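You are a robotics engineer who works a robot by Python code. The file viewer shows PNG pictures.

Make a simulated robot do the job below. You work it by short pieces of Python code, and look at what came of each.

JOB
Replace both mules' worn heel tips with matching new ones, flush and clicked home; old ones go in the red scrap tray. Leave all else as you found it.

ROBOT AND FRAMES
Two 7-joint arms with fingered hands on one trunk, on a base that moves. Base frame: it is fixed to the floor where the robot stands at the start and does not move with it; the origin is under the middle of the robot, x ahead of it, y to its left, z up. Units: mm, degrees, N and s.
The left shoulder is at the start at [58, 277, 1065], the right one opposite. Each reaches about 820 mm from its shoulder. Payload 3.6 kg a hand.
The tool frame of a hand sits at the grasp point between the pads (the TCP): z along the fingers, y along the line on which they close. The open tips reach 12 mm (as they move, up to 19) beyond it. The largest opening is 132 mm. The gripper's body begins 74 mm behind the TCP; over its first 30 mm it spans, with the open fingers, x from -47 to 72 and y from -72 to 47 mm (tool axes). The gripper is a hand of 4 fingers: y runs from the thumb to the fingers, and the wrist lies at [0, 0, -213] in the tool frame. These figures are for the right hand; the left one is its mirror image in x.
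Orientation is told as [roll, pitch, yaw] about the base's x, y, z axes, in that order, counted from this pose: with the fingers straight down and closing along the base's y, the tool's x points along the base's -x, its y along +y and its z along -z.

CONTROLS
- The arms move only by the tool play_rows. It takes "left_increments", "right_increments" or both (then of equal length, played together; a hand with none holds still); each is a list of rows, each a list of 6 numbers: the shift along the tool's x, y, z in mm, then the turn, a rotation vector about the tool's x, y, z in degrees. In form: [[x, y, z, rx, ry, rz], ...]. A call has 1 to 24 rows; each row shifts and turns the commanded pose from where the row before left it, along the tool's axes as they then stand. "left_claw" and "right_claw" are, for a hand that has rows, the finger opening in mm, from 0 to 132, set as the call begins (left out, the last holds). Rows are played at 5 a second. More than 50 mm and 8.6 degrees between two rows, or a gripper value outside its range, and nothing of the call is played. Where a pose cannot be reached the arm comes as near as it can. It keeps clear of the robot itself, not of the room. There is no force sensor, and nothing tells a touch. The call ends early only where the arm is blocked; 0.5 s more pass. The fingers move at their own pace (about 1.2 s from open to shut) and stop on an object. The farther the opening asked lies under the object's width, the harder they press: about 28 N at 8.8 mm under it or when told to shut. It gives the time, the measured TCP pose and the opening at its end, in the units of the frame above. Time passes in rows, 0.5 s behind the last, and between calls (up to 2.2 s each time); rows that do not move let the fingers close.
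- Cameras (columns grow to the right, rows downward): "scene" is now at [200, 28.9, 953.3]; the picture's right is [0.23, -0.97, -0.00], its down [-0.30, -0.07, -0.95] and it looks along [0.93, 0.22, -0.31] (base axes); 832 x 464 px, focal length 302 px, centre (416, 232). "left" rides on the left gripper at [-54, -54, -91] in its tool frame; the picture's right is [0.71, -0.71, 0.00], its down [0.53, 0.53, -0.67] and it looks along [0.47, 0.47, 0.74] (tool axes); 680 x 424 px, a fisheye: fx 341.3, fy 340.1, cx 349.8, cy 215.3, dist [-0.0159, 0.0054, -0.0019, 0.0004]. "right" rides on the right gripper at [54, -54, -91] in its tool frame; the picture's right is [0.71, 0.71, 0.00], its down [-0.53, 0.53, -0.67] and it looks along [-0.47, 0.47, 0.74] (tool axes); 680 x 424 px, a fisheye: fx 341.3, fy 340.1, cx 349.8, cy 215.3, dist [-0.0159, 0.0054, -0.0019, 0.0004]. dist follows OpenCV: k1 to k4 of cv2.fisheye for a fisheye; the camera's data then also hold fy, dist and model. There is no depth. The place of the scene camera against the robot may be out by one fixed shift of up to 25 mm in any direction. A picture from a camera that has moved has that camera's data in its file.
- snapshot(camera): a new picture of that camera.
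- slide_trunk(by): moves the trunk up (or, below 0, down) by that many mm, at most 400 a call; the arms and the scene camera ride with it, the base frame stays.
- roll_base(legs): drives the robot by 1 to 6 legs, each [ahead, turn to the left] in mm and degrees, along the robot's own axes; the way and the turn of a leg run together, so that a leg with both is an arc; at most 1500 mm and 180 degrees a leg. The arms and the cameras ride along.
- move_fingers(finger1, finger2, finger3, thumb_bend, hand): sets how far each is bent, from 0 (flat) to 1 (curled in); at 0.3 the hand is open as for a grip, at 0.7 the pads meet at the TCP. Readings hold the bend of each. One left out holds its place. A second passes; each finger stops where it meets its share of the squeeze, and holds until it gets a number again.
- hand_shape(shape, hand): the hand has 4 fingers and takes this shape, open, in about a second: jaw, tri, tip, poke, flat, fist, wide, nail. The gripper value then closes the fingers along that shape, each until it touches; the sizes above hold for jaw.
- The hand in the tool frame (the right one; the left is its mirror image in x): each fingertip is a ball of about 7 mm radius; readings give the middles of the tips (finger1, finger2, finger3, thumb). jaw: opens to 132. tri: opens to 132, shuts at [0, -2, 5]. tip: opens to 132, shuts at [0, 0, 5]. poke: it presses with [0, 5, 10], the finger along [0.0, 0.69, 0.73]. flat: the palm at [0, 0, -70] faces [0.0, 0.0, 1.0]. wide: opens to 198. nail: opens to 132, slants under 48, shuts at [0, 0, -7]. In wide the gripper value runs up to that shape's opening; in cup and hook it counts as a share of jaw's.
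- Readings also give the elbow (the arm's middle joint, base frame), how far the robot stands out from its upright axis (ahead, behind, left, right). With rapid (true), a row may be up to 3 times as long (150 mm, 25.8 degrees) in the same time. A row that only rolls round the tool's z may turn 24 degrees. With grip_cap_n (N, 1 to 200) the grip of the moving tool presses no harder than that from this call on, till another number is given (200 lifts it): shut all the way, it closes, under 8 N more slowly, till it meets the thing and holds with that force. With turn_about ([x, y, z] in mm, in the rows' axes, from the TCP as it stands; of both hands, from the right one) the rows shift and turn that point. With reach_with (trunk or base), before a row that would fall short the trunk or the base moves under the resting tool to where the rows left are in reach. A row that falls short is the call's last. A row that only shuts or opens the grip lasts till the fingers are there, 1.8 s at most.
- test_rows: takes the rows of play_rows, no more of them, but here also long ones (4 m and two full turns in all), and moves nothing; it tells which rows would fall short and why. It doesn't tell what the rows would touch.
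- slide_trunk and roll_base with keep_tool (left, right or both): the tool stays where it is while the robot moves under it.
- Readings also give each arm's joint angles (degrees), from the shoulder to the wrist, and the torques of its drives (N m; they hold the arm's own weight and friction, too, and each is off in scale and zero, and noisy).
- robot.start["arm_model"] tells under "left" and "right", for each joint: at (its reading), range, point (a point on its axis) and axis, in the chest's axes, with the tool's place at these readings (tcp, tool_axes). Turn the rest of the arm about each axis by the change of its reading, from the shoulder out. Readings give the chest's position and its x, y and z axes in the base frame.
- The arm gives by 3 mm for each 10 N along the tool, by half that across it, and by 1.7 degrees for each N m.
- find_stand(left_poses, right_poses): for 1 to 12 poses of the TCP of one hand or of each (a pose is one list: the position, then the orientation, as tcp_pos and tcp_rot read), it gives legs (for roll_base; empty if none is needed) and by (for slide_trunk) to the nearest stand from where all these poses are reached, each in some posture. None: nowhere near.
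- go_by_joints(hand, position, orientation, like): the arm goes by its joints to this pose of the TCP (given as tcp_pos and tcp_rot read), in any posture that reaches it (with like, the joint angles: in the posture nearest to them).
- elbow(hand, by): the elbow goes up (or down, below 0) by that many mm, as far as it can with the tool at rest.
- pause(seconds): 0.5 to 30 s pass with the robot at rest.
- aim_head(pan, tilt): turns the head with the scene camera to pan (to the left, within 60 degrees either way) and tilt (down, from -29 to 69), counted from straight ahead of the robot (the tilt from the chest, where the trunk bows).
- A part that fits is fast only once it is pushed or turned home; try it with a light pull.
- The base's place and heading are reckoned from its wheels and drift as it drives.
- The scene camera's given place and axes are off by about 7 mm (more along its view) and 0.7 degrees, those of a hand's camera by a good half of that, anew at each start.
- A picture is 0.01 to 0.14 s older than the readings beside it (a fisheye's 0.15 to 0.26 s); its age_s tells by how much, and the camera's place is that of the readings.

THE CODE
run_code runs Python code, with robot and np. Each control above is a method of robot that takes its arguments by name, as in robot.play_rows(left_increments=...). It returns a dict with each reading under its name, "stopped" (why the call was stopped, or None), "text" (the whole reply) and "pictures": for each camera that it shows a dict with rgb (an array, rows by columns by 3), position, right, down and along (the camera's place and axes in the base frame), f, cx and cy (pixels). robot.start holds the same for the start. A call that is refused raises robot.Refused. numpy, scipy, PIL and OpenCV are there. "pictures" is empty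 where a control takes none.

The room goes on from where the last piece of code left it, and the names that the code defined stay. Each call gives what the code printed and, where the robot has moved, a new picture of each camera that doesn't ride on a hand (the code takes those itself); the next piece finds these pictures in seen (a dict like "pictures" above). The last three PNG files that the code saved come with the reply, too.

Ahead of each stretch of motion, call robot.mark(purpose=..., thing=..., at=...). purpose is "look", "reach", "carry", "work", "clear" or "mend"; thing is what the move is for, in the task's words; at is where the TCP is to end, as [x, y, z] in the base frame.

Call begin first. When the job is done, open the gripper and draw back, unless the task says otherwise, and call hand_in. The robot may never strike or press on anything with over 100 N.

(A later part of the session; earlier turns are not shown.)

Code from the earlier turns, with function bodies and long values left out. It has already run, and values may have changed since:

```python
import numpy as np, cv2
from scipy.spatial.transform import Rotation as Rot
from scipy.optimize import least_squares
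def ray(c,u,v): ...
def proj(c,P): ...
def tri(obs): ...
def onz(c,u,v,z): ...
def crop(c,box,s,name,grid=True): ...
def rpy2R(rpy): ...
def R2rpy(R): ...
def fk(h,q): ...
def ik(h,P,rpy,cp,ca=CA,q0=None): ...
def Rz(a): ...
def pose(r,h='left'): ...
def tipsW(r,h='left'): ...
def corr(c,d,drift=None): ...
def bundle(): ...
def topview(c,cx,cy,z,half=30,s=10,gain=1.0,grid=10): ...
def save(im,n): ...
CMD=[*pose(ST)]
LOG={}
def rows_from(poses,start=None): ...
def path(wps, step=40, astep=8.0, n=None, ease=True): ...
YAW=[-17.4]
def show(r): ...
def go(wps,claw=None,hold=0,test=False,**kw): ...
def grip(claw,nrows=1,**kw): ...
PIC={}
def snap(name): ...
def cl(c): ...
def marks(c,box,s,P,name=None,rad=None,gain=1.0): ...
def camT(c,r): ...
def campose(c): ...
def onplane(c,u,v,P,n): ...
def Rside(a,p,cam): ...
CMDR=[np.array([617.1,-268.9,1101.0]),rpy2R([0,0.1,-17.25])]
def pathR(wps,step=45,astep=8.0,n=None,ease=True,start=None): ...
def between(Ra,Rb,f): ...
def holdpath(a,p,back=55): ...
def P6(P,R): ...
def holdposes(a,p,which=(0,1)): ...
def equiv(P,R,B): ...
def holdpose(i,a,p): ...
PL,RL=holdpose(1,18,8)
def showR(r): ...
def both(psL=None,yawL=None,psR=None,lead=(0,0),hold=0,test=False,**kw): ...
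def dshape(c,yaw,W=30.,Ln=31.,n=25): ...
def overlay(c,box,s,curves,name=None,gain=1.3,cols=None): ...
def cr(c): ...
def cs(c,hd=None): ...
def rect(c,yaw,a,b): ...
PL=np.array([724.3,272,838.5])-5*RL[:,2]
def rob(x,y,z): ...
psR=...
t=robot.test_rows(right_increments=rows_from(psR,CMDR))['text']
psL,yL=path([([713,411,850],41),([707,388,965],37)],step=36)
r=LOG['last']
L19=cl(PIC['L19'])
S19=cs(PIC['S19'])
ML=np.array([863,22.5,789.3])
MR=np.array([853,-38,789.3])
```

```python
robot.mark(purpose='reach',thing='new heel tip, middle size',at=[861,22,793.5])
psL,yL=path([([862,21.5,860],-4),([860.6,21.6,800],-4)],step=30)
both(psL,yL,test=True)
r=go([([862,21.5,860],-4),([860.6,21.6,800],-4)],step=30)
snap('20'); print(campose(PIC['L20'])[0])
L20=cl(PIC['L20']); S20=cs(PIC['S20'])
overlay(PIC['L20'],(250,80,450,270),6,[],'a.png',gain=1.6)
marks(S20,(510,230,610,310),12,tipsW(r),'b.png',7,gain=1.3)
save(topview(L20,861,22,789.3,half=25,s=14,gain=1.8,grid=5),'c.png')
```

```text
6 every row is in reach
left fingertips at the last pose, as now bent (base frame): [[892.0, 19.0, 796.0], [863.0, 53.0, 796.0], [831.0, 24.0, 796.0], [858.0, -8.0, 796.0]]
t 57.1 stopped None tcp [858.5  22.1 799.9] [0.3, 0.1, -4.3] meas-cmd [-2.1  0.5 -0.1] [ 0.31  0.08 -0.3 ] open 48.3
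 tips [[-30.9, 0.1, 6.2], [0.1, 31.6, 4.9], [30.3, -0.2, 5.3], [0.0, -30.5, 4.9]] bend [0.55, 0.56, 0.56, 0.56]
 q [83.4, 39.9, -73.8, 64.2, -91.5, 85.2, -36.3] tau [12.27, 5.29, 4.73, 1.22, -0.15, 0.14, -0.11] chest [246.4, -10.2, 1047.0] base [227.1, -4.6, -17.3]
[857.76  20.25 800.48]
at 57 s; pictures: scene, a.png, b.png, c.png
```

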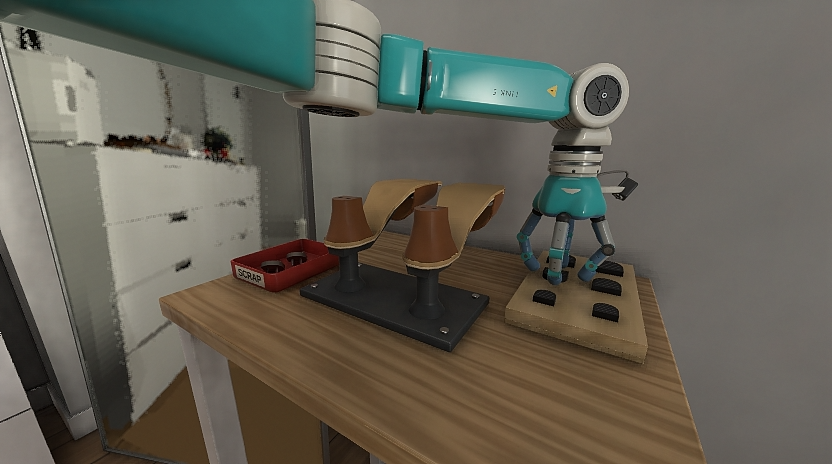

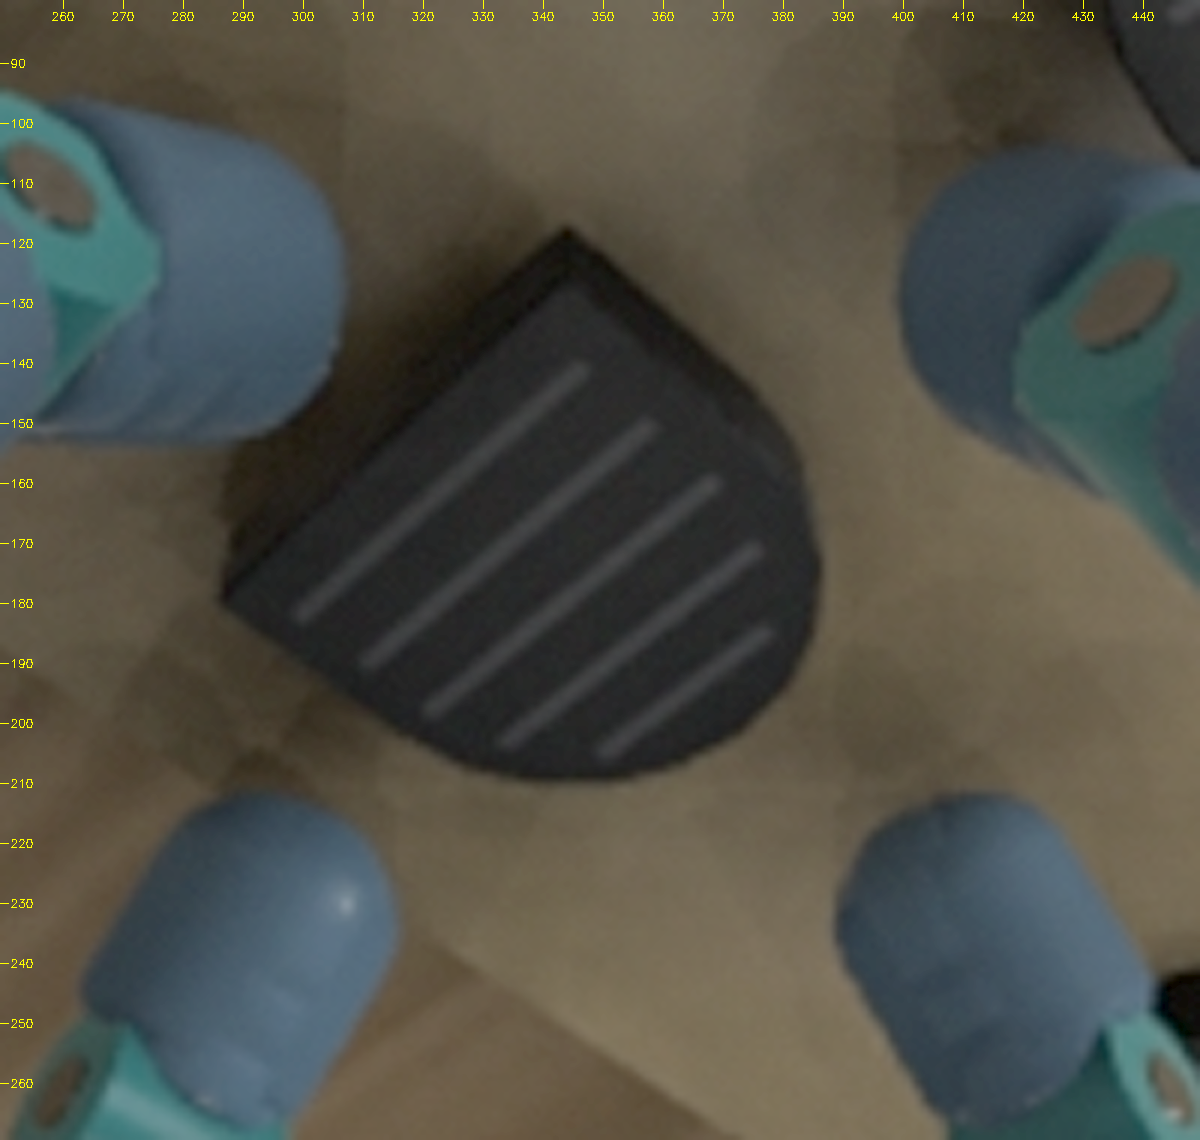

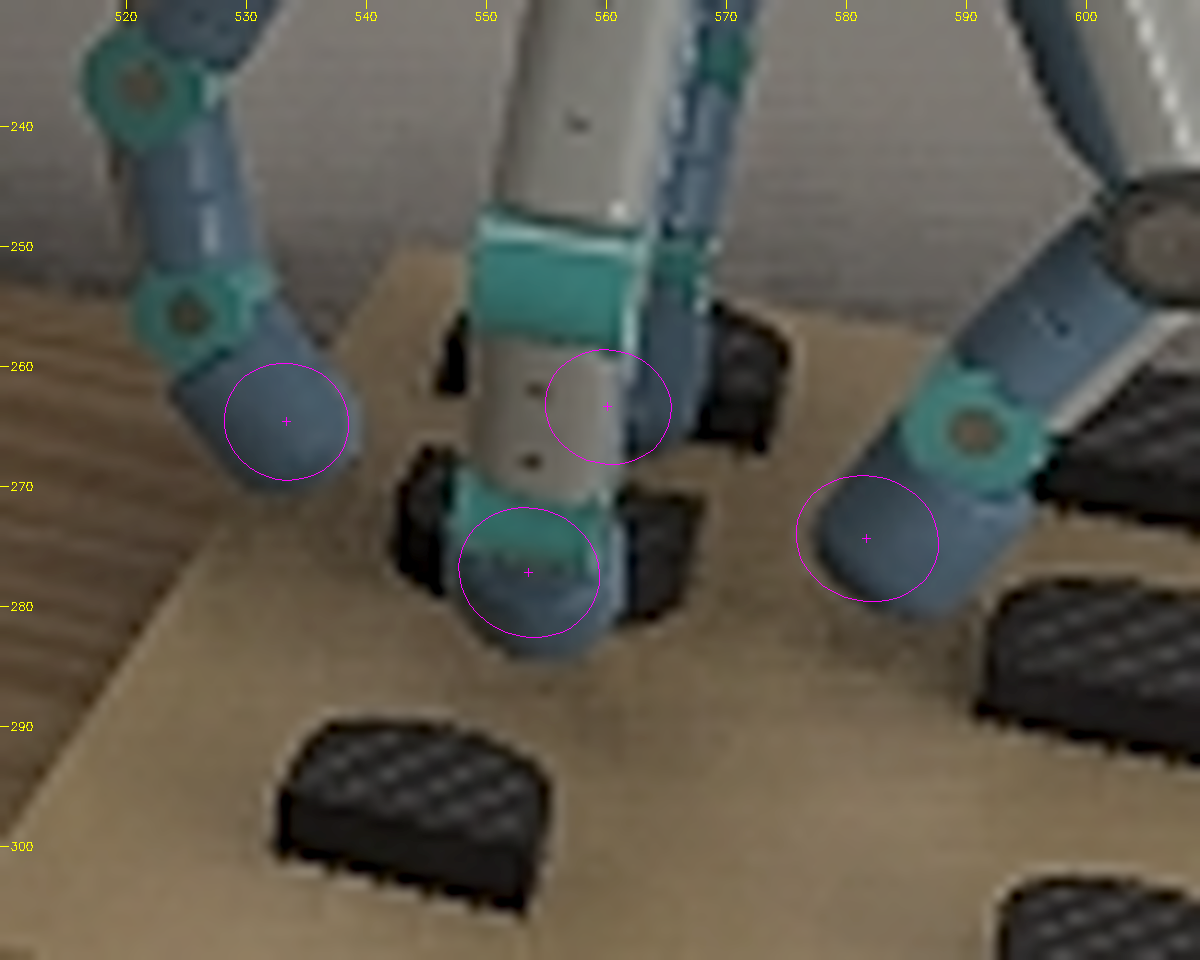

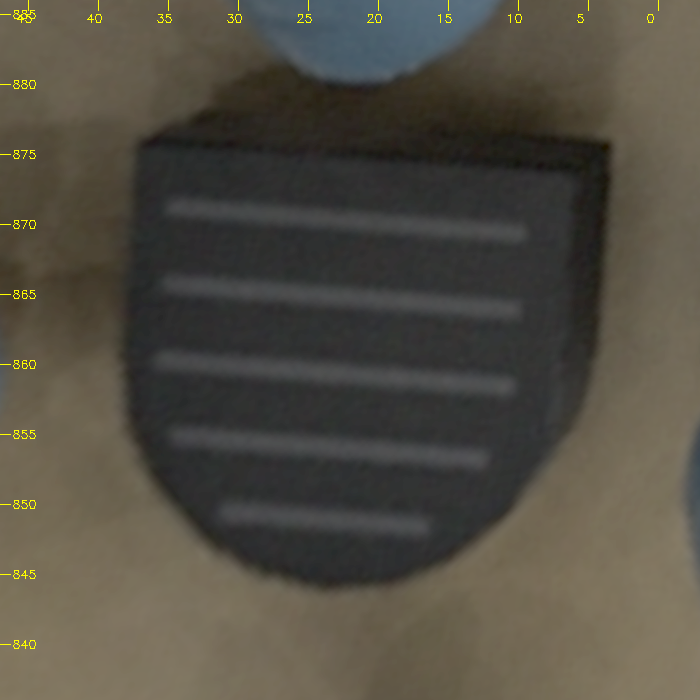

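```python
from scipy.ndimage import map_coordinates, gaussian_filter
from scipy.special import erf
def gray(c,sg=0.6): return gaussian_filter(c['rgb'].astype(float).mean(2),sg)
def samp(G,uv): return map_coordinates(G,[uv[:,1],uv[:,0]],order=1,mode='nearest')
def box(t,h,s): return 0.5*(erf((t+h)/s/2**.5)-erf((t-h)/s/2**.5))
RIB=dict(sp=5.5,hl=[12.7,12.7,12.7,11.3,7.6],w=0.6)
def ribT(x,y,s,rib=None):
    rib=rib or RIB
    return sum(box(x-(2-i)*rib['sp'],rib['w'],s)*box(y,rib['hl'][i],s) for i in range(5))
gx,gy=np.meshgrid(np.arange(-14,14.01,.3),np.arange(-14.4,14.41,.3)); gx=gx.ravel(); gy=gy.ravel()
m=(gx>0)|(np.hypot(gx,gy)<14.4); gx=gx[m]; gy=gy[m]
def RR3(p): return Rot.from_euler('xyz',[p[4],p[5],p[3]],degrees=True).as_matrix()
def fit_plate(c,p0,free=(0,1,2,3,4,5),fitrib=False,blurs=(1.5,0.8,0.4),mask=None):
    p=np.array(p0,float); free=list(free); X_,Y_=(gx,gy) if mask is None else (gx[mask(gx,gy)],gy[mask(gx,gy)])
    P0=np.c_[X_,Y_,0*X_]; rib=dict(RIB)
    mmpx=np.linalg.norm(p[:3]-c['position'])/c['f']
    for b in blurs:
        G=gray(c,max(0.4,b/mmpx*0.8)); sg=np.hypot(b*.8,0.9*mmpx)
        def f(v):
            q=p.copy(); q[free]=v[:len(free)]; rb=rib
            if fitrib and b==blurs[-1]: rb=dict(sp=v[-4],hl=[v[-3]]*3+[v[-2],v[-1]],w=.6)
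            I=samp(G,proj(c,q[:3]+P0@RR3(q).T)); A=np.c_[ribT(X_,Y_,sg,rb),np.ones_like(X_),X_,Y_,X_**2,Y_**2,X_*Y_]
            co=np.linalg.lstsq(A,I,rcond=None)[0]; return (I-A@co)/max(abs(co[0]),1e-3)
        v0=p[free]
        if fitrib and b==blurs[-1]: v0=np.r_[v0,rib['sp'],rib['hl'][0],rib['hl'][3],rib['hl'][4]]
        fr=free
        s_=least_squares(f,v0,loss='soft_l1',f_scale=0.1,diff_step=None,x_scale=1.0,jac=lambda v:np.array([(f(v+e*.03)-f(v-e*.03))/.06 for e in np.eye(len(v))]).T,max_nfev=30)
        p[free]=s_.x[:len(free)]
    if fitrib: print('rib',s_.x[-4:])
    return p,float(np.sqrt(np.mean(s_.fun**2)))
print(fit_plate(L20,[859.5,22.7,789.3,-4,0,0],free=(0,1,3),fitrib=True))
print(fit_plate(L19,[861,22,789.3,-4,0,0],free=(0,1,3),fitrib=True,blurs=(1,.5)))
print(fit_plate(L19,[855.8,-38.5,789.3,176,0,0],free=(0,1,3),fitrib=True,blurs=(1,.5)))
```

```text
rib [ 5.39 12.74 11.3   7.51]
(array([859.44,  22.99, 789.3 ,  -4.34,   0.  ,   0.  ]), 0.052112175045317066)
rib [ 5.36 12.67 11.11  7.59]
(array([860.94,  22.5 , 789.3 ,  -4.34,   0.  ,   0.  ]), 0.04650052752909815)
rib [ 5.38 12.72 11.57  7.57]
(array([855.55, -39.05, 789.3 , 175.72,   0.  ,   0.  ]), 0.04881492119156391)
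at 57 s; pictures: none, as the robot has not moved
```

```python
RIB.update(sp=5.37,hl=[12.7,12.7,12.7,11.26,7.49])
def rel(k,p0,**kw):
    c=cl(PIC['L'+k]); p,e=fit_plate(c,p0,**kw); T_,R_=campose(PIC['L'+k])
    print(k,'plate',p,'err',round(e,3),'| plate-TCP',p[:3]-T_,'in tool',R_.T@(p[:3]-T_),'TCP(cam)',T_,R2rpy(R_)); return p
rel('20',[859.4,23,789.5,-4.3,0,0])
r=go([(CMD[0]+[1.2,2.6,-7.5],-4)],n=3,ease=False)
snap('21'); rel('21',[859.4,23,789.5,-4.3,0,0])
overlay(PIC['L21'],(250,80,450,270),5,[],'a.png',gain=1.6)
marks(cs(PIC['S21']),(510,230,610,310),10,tipsW(r),'b.png',7,gain=1.3)
```

```text
20 plate [860.14  22.11 790.86  -4.05  -0.67  -1.47] err 0.05 | plate-TCP [ 2.38  1.86 -9.62] in tool [-2.25  1.99  9.63] TCP(cam) [857.76  20.25 800.48] [ 0.27  0.13 -4.41]
t 58.1 stopped None tcp [859.5  23.3 794.8] [0.1, 0.0, -4.4] meas-cmd [-2.3 -0.9  2.3] [ 0.1  -0.01 -0.4 ] open 48.4
 tips [[-30.9, 0.1, 6.2], [0.1, 31.6, 4.9], [30.3, -0.2, 5.3], [-0.8, -30.7, 5.5]] bend [0.56, 0.56, 0.56, 0.55]
 q [82.8, 40.0, -73.9, 64.0, -91.7, 84.4, -36.8] tau [10.18, 5.12, 3.37, 1.42, -0.15, 0.46, -0.09] chest [246.2, -10.2, 1047.0] base [227.2, -4.6, -17.3]
21 plate [861.31  22.76 791.42  -3.99  -0.57  -1.45] err 0.048 | plate-TCP [ 0.38  0.21 -2.75] in tool [-0.36  0.23  2.75] TCP(cam) [860.93  22.55 794.17] [ 0.08 -0.12 -4.31]
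at 58 s; pictures: scene, a.png, b.png
```

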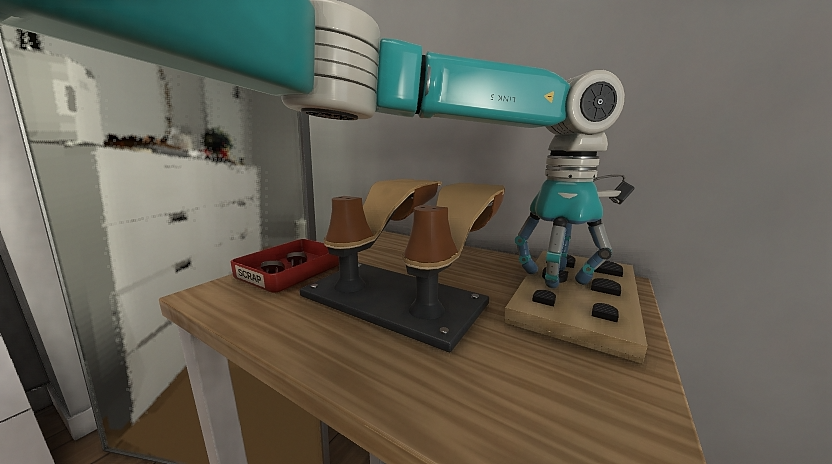

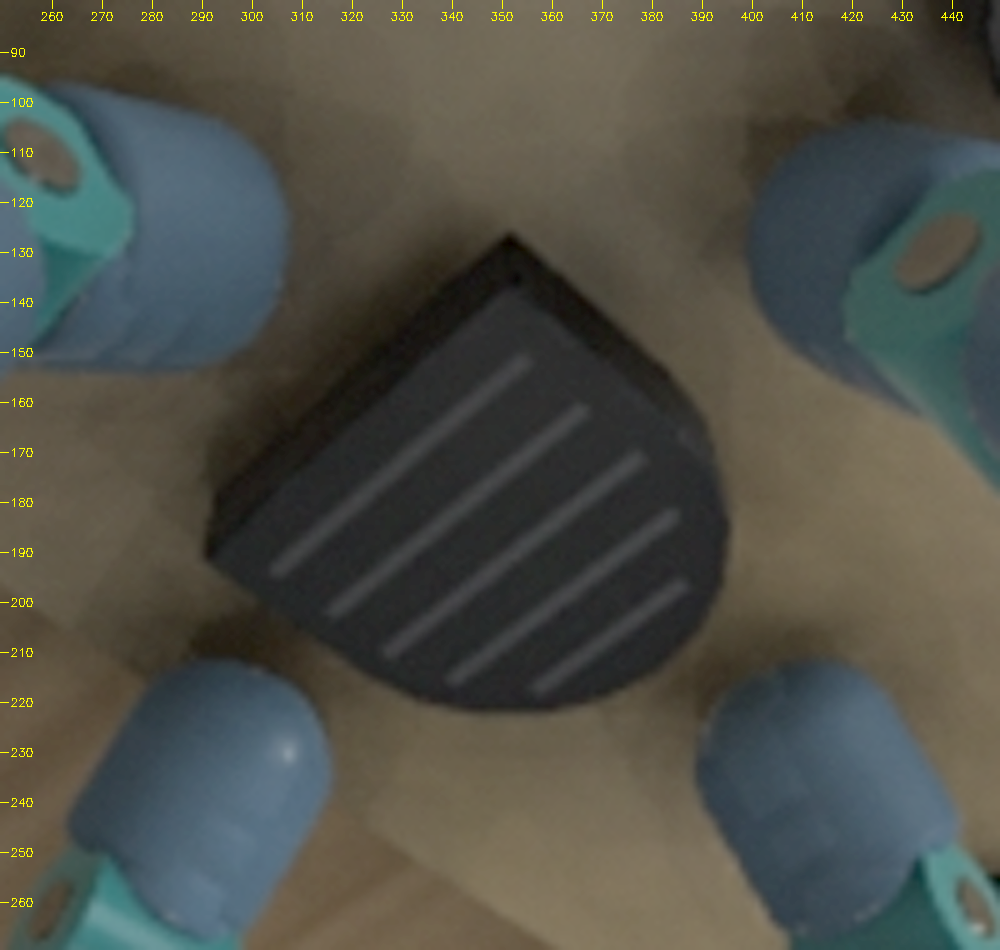

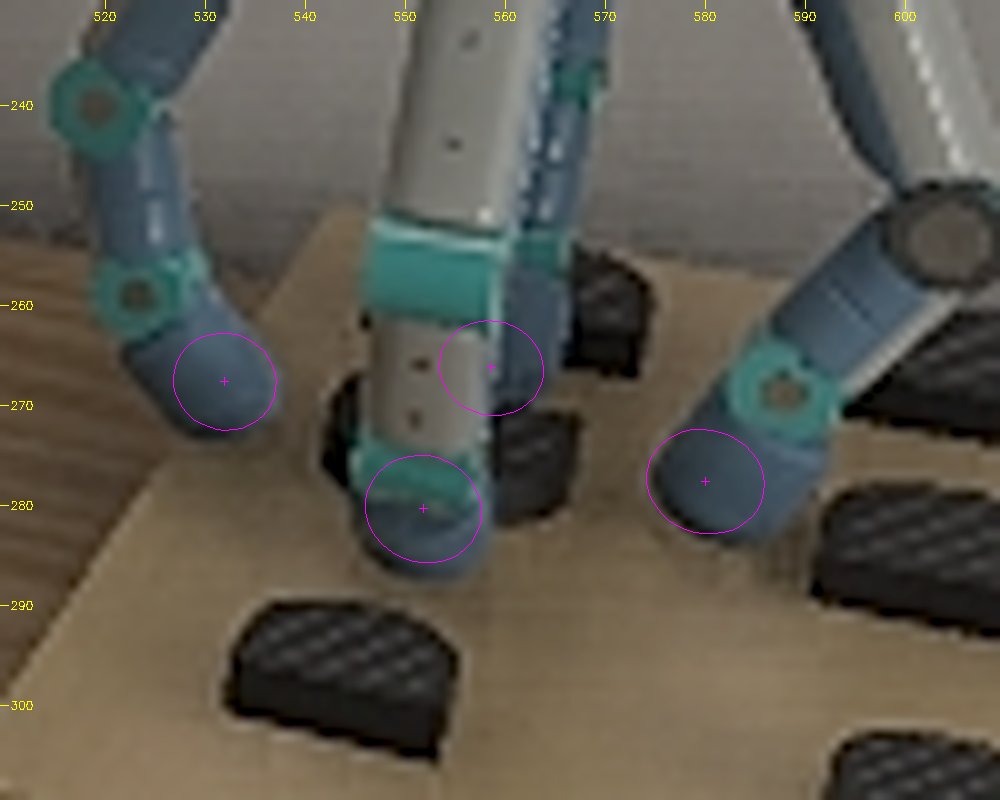

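```python
r=grip(0)
snap('22'); rel('22',[860.5,23,790,-4.3,0,0])
overlay(PIC['L22'],(250,80,450,270),5,[],'a.png',gain=1.6)
print(r['left_opening'])
```

```text
t 58.8 stopped None tcp [859.7  23.4 794.7] [-0.2, 0.0, -4.4] meas-cmd [-2.1 -0.8  2.2] [-0.2   0.01 -0.4 ] open 37.1
 tips [[-25.9, 0.1, 5.0], [0.2, 25.3, 4.8], [24.3, 0.1, 5.7], [0.5, -25.3, 4.6]] bend [0.59, 0.59, 0.59, 0.59]
 q [82.7, 40.0, -73.8, 64.0, -91.6, 84.4, -36.9] tau [10.31, 4.97, 3.22, 0.51, -0.39, 0.5, -0.18] chest [248.6, -10.3, 1045.6] base [227.2, -4.6, -17.4]
22 plate [859.44  23.12 795.17   7.99 -19.29  -2.41] err 0.379 | plate-TCP [-0.04  1.06  0.29] in tool [ 0.13  1.06 -0.29] TCP(cam) [859.48  22.06 794.89] [-0.12  0.1  -4.43]
37.1
at 59 s; pictures: scene, a.png
```

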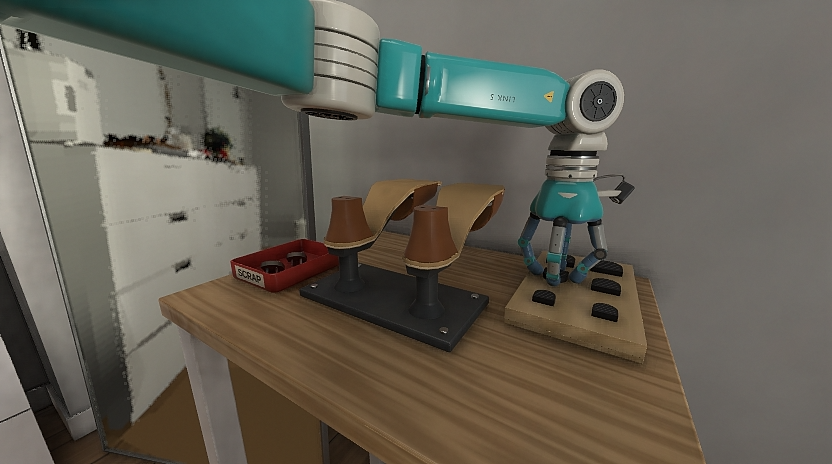

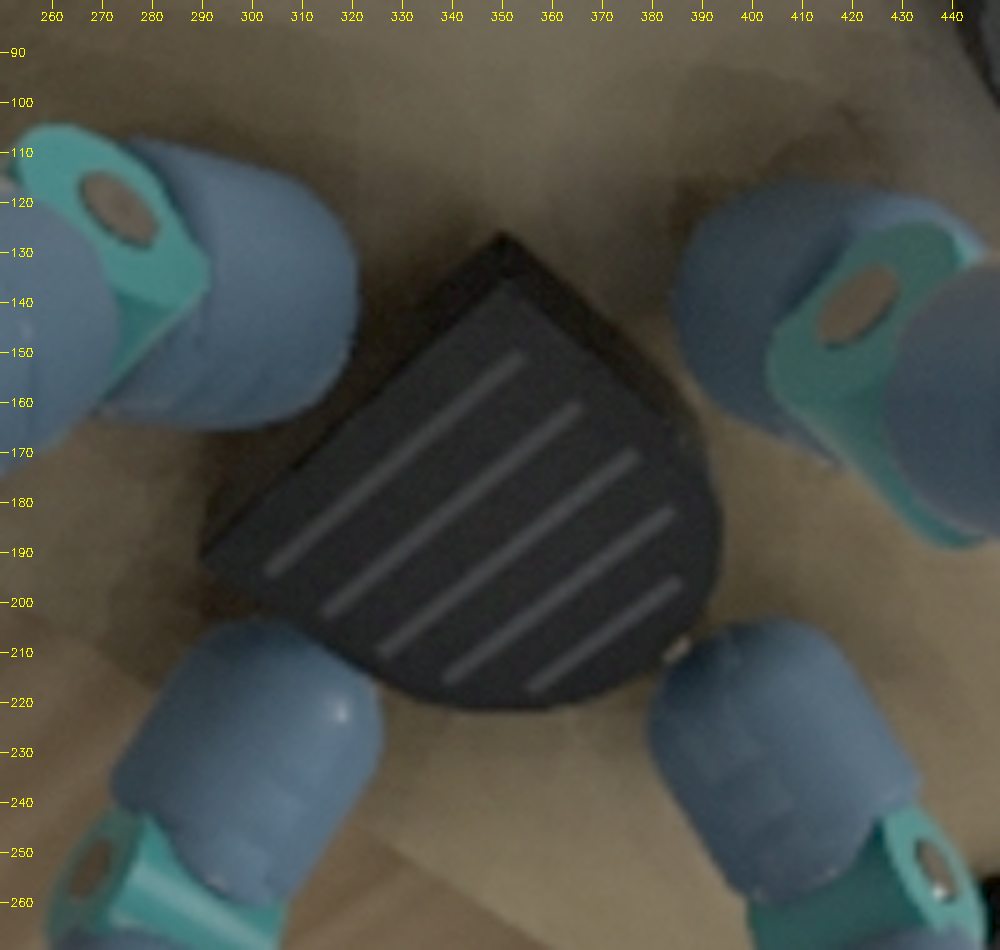

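```python
snap('23'); 
print(np.abs(gray(PIC['L23'])-gray(PIC['L22']))[100:260,250:450].mean())
overlay(PIC['L23'],(250,80,450,270),5,[],'a.png',gain=1.6)
```

```text
0.40739504360558015
at 59 s; pictures: a.png
```

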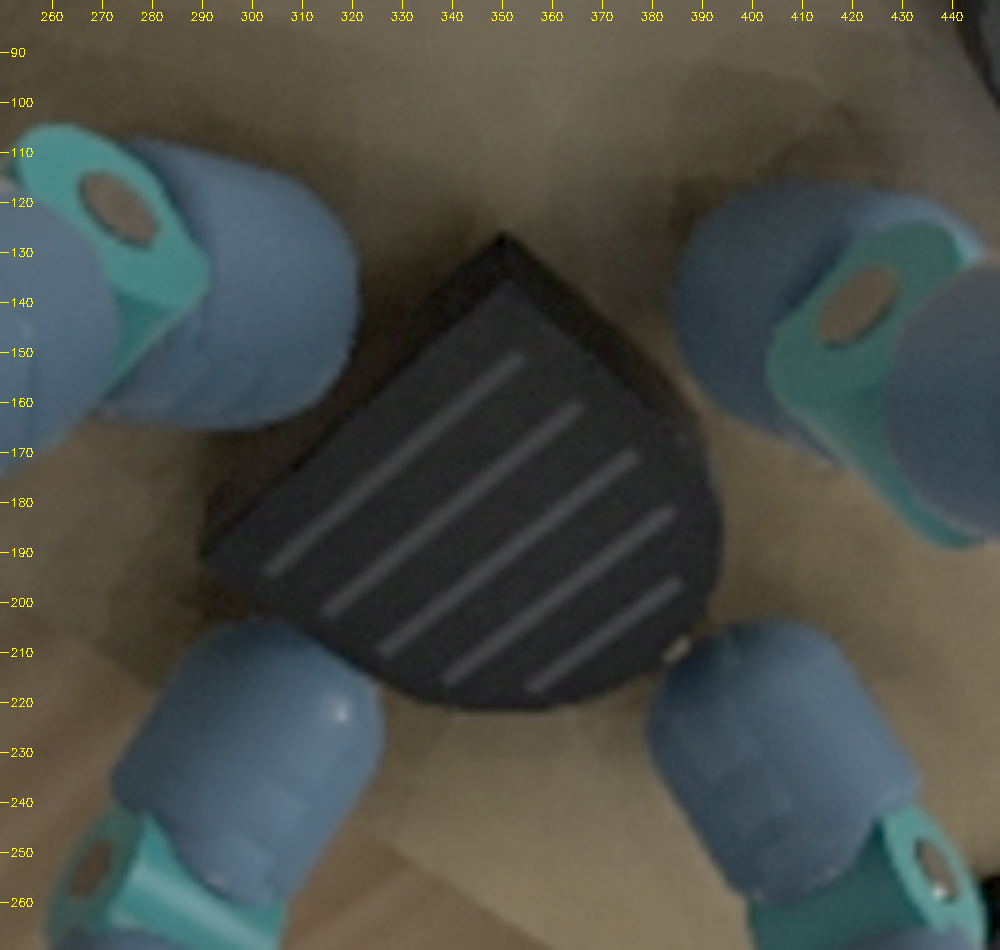

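```python
r=go([(CMD[0]+[0,0,0.7],-4)],n=1,ease=False,hold=5,claw=0)
snap('24'); rel('24',[860.5,22.7,791.3,-4,-.6,-1.45],blurs=(.8,.4))
overlay(PIC['L24'],(250,80,450,270),5,[],'a.png',gain=1.6)
```

```text
t 60.5 stopped None tcp [861.   24.8 794.9] [0.2, 0.0, -4.3] meas-cmd [-0.8  0.6  1.7] [ 0.2  -0.01 -0.3 ] open 29.1
 tips [[-19.2, 0.0, 3.7], [0.1, 20.7, 3.7], [20.0, 0.3, 3.9], [0.3, -16.4, 3.7]] bend [0.63, 0.62, 0.63, 0.62]
 q [82.7, 39.9, -74.0, 63.9, -91.7, 84.6, -36.9] tau [11.08, 4.49, 3.71, 1.29, -0.03, 0.3, -0.1] chest [248.8, -10.2, 1045.6] base [227.2, -4.6, -17.4]
24 plate [867.41  23.64 792.77   2.92 -15.58  -1.79] err 0.601 | plate-TCP [ 6.81  0.7  -0.18] in tool [-6.74  1.22  0.18] TCP(cam) [860.59  22.94 792.96] [ 0.27  0.1  -4.39]
at 61 s; pictures: scene, a.png
```

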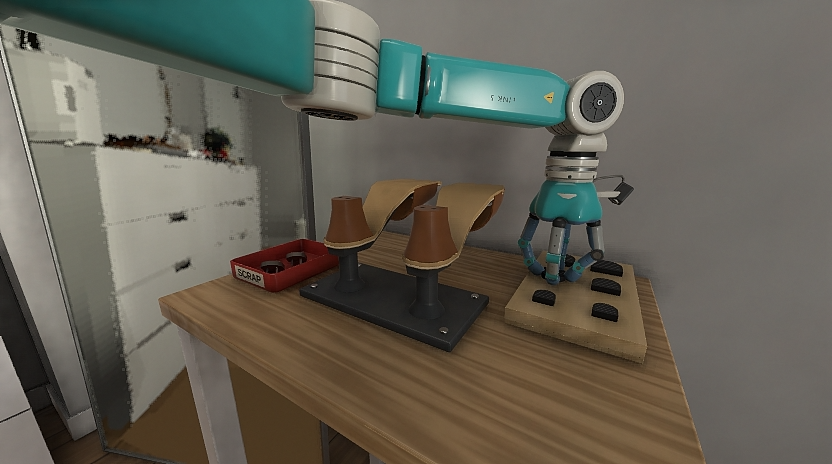

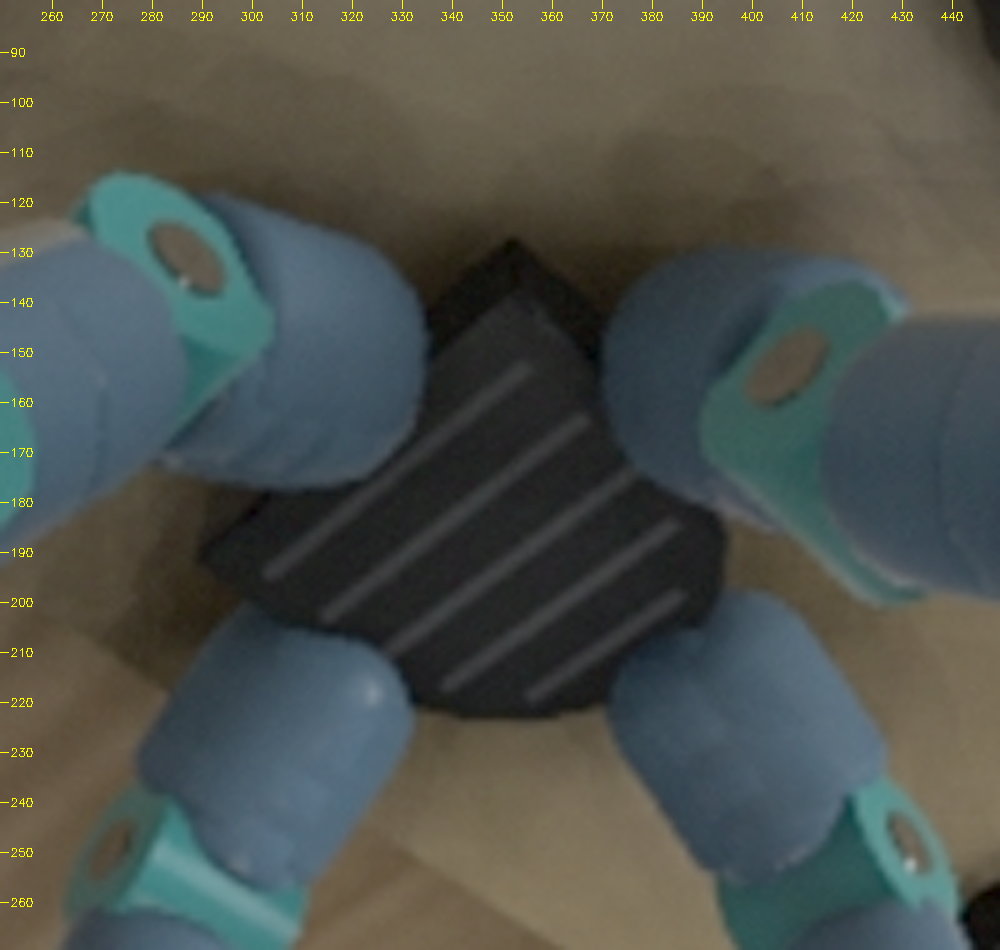

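```python
def fingermask(c):
    I=cv2.GaussianBlur(c['rgb'].astype(np.float32),(0,0),1.0)
    m=((I[...,2]-I[...,0])>7)|((I[...,1]-I[...,0])>12)
    return cv2.dilate(m.astype(np.uint8),np.ones((5,5),np.uint8))
def rel(k,p0,blurs=(.9,.4),**kw):
    c=cl(PIC['L'+k]); M=fingermask(c); p=np.array(p0,float)
    for it in range(2):
        def mask(x,y):
            uv=proj(c,p[:3]+np.c_[x,y,0*x]@RR3(p).T); return M[np.clip(uv[:,1].round().astype(int),0,423),np.clip(uv[:,0].round().astype(int),0,679)]==0
        p,e=fit_plate(c,p,mask=mask,blurs=blurs if it==0 else blurs[-1:],**kw)
    T_,R_=campose(PIC['L'+k])
    print(k,'plate',p,'err',round(e,3),'| plate-TCP',p[:3]-T_,'in tool',R_.T@(p[:3]-T_),'TCP(cam)',T_,R2rpy(R_)); return p
def guess(k,tool=(-.4,.2,2.7),dyaw=.3):
    T_,R_=campose(PIC['L'+k]); return np.r_[T_+R_@tool,R2rpy(R_)[2]+dyaw,-.6,-1.45]
for k in ('21','22','24'): rel(k,guess(k))
robot.mark(purpose='carry',thing='new heel tip to the left mule',at=[723,272,906])
r=go([(CMD[0]+[0,0,24],-4)],n=4,ease=False)
snap('25'); rel('25',guess('25'))
overlay(PIC['L25'],(250,60,450,270),5,[],'a.png',gain=1.6); overlay(PIC['S25'],(510,220,610,310),10,[],'b.png'); overlay(PIC['R25'],(300,190,460,330),7,[],'c.png')
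```

```text
21 plate [861.31  22.75 791.43  -3.98  -0.59  -1.44] err 0.049 | plate-TCP [ 0.38  0.21 -2.74] in tool [-0.36  0.23  2.74] TCP(cam) [860.93  22.55 794.17] [ 0.08 -0.12 -4.31]
22 plate [860.5   22.18 792.65  -3.7   -1.06  -1.87] err 0.058 | plate-TCP [ 1.01  0.12 -2.23] in tool [-1.01  0.2   2.23] TCP(cam) [859.48  22.06 794.89] [-0.12  0.1  -4.43]
24 plate [861.41  23.12 791.49  -4.67  -1.77  -1.59] err 0.09 | plate-TCP [ 0.82  0.18 -1.46] in tool [-0.8   0.23  1.46] TCP(cam) [860.59  22.94 792.96] [ 0.27  0.1  -4.39]
t 61.9 stopped None tcp [860.5  23.8 816.7] [0.1, 0.1, -4.3] meas-cmd [-1.3 -0.4 -0.5] [ 0.11  0.09 -0.3 ] open 29.1
 tips [[-19.2, 0.0, 3.7], [0.1, 20.7, 3.7], [20.0, 0.3, 3.9], [0.3, -16.4, 3.7]] bend [0.64, 0.62, 0.63, 0.62]
 q [84.6, 41.0, -73.2, 64.6, -90.6, 86.8, -36.7] tau [12.55, 5.62, 4.44, 1.54, 0.02, 0.3, -0.13] chest [249.0, -10.1, 1045.5] base [227.2, -4.6, -17.4]
25 plate [861.13  22.67 815.28  -4.7   -1.76  -1.3 ] err 0.086 | plate-TCP [ 0.65  0.38 -1.79] in tool [-0.62  0.42  1.79] TCP(cam) [860.48  22.29 817.07] [ 0.25  0.03 -4.38]
at 62 s; pictures: scene, a.png, b.png, c.png
```

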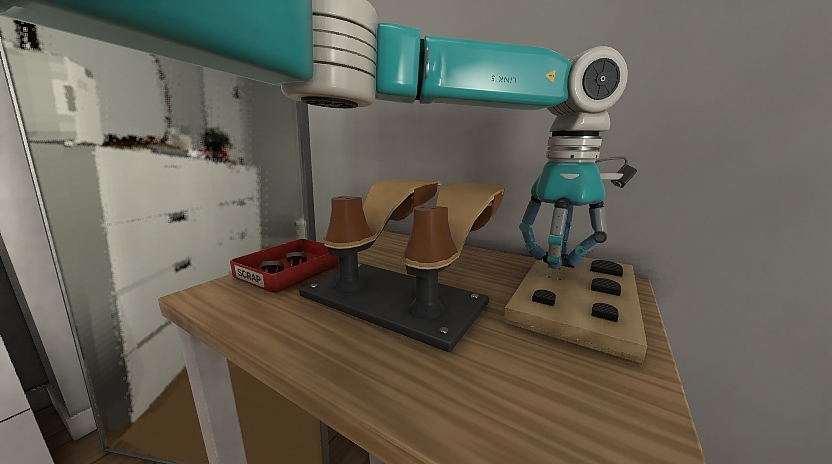

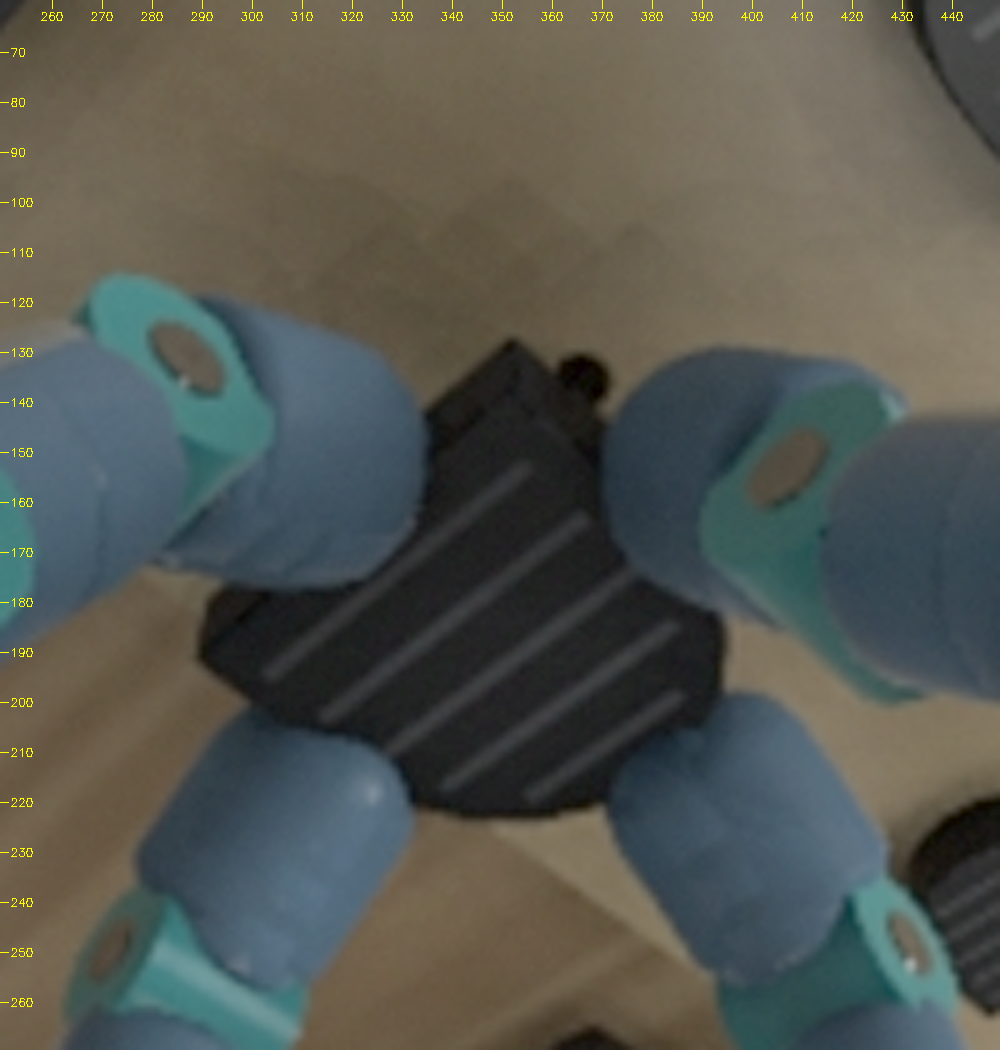

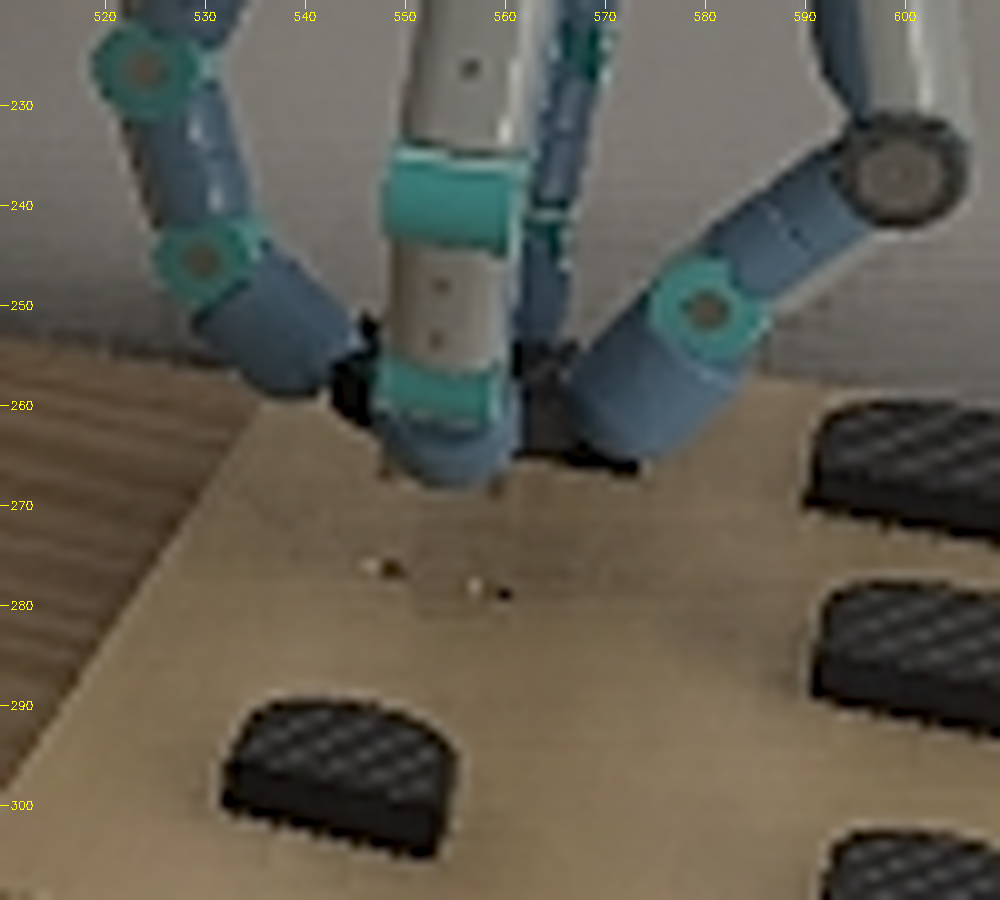

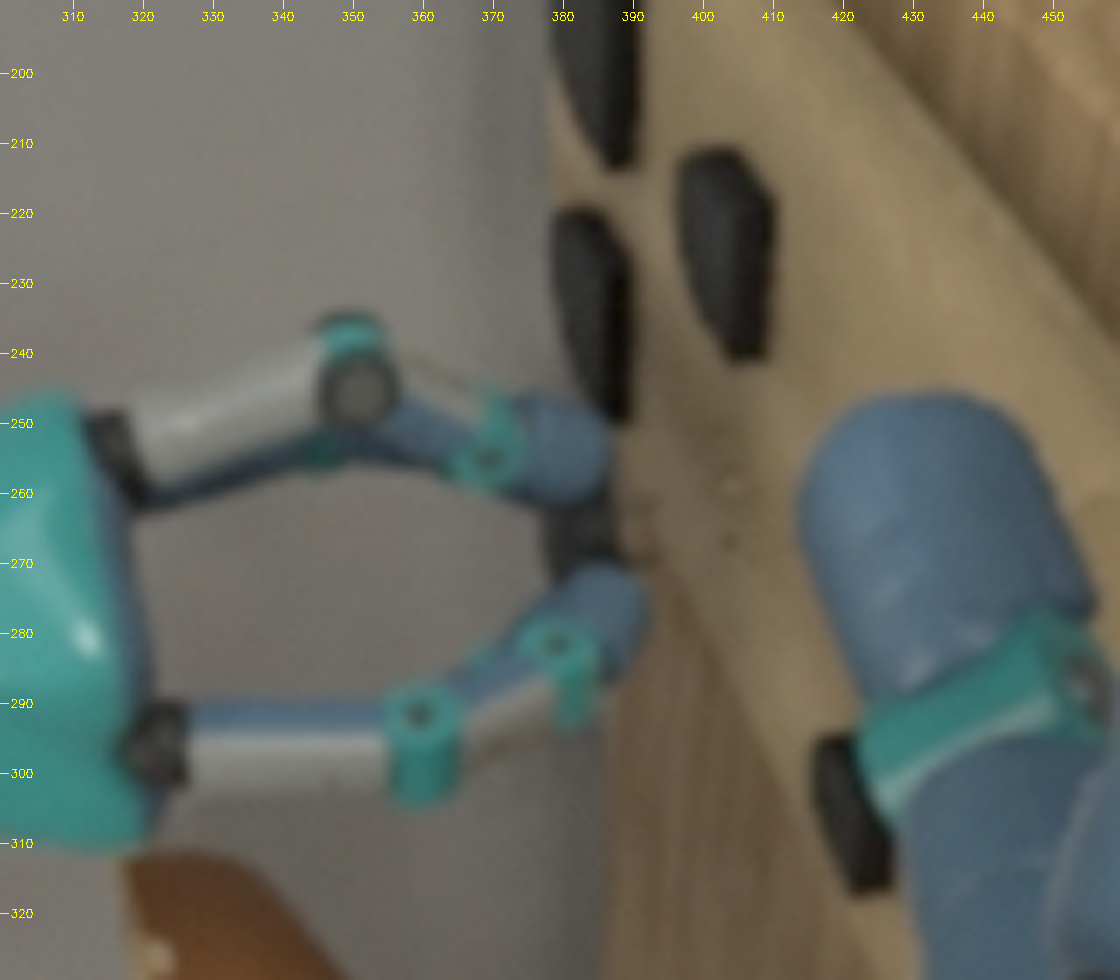

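```python
for k in ('20','21','22','24','25'):
    g=guess(k,tool=(-2,2.5,10.7) if k=='20' else (0,.7,3.5)); g[4:]=0; rel(k,g,free=(0,1,2,3))
w=[([853,26,905],-4),([815,95,960],-4),([735,245,962],-4),([723,272.5,953],-4)]
ps=go(w,test=True,step=36); print([p.round(0).tolist() for p,_ in ps])
r=go(w,step=36)
snap('26'); g=guess('26',tool=(0,.7,3.3)); g[4:]=0; rel('26',g,free=(0,1,2,3))
overlay(PIC['L26'],(260,40,440,240),6,[],'a.png',gain=1.6); overlay(PIC['S26'],(300,125,400,225),10,[],'b.png')
save(topview(cl(PIC['L26']),723,273,894.3,half=22,s=20,gain=1.5,grid=5),'c.png')
```

```text
20 plate [859.59  22.79 789.63  -4.34   0.     0.  ] err 0.052 | plate-TCP [  1.83   2.54 -10.85] in tool [-1.66  2.62 10.85] TCP(cam) [857.76  20.25 800.48] [ 0.27  0.13 -4.41]
21 plate [860.71  23.44 790.22  -4.26   0.     0.  ] err 0.051 | plate-TCP [-0.22  0.89 -3.95] in tool [0.3  0.86 3.95] TCP(cam) [860.93  22.55 794.17] [ 0.08 -0.12 -4.31]
22 plate [859.69  23.07 791.04  -4.23   0.     0.  ] err 0.06 | plate-TCP [ 0.2   1.01 -3.85] in tool [-0.13  1.03  3.84] TCP(cam) [859.48  22.06 794.89] [-0.12  0.1  -4.43]
24 plate [860.66  23.88 790.04  -5.6    0.     0.  ] err 0.092 | plate-TCP [ 0.07  0.94 -2.92] in tool [-0.    0.93  2.92] TCP(cam) [860.59  22.94 792.96] [ 0.27  0.1  -4.39]
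25 plate [860.48  23.34 814.02  -5.61   0.     0.  ] err 0.088 | plate-TCP [ 0.    1.06 -3.05] in tool [0.07 1.04 3.06] TCP(cam) [860.48  22.29 817.07] [ 0.25  0.03 -4.38]
12 every row is in reach
left fingertips at the last pose, as now bent (base frame): [[744.0, 273.0, 950.0], [727.0, 295.0, 950.0], [706.0, 276.0, 950.0], [724.0, 257.0, 950.0]]
[[861.0, 24.0, 838.0], [858.0, 25.0, 875.0], [853.0, 26.0, 905.0], [843.0, 41.0, 931.0], [827.0, 71.0, 953.0], [811.0, 102.0, 960.0], [795.0, 131.0, 961.0], [778.0, 162.0, 961.0], [761.0, 194.0, 962.0], [744.0, 226.0, 962.0], [730.0, 257.0, 959.0], [723.0, 272.0, 953.0]]
t 64.9 stopped None tcp [725.3 273.8 954.2] [0.1, 0.1, -4.3] meas-cmd [2.3 1.3 1.2] [ 0.11  0.09 -0.3 ] open 28.3
 tips [[-18.2, 0.6, 3.8], [0.1, 20.7, 3.7], [20.0, 0.3, 3.9], [0.3, -16.4, 3.7]] bend [0.64, 0.62, 0.63, 0.62]
 q [78.6, 96.8, -60.0, 114.6, -72.7, 94.2, -38.9] tau [6.29, 4.59, 4.59, -0.51, -0.18, 0.26, -0.1] chest [248.7, -10.0, 1045.5] base [227.2, -4.6, -17.4]
26 plate [725.26 274.34 951.04  -5.75   0.     0.  ] err 0.086 | plate-TCP [-0.06  1.16 -3.12] in tool [0.14 1.14 3.13] TCP(cam) [725.32 273.17 954.16] [ 0.23  0.15 -4.5 ]
at 65 s; pictures: scene, a.png, b.png, c.png
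```

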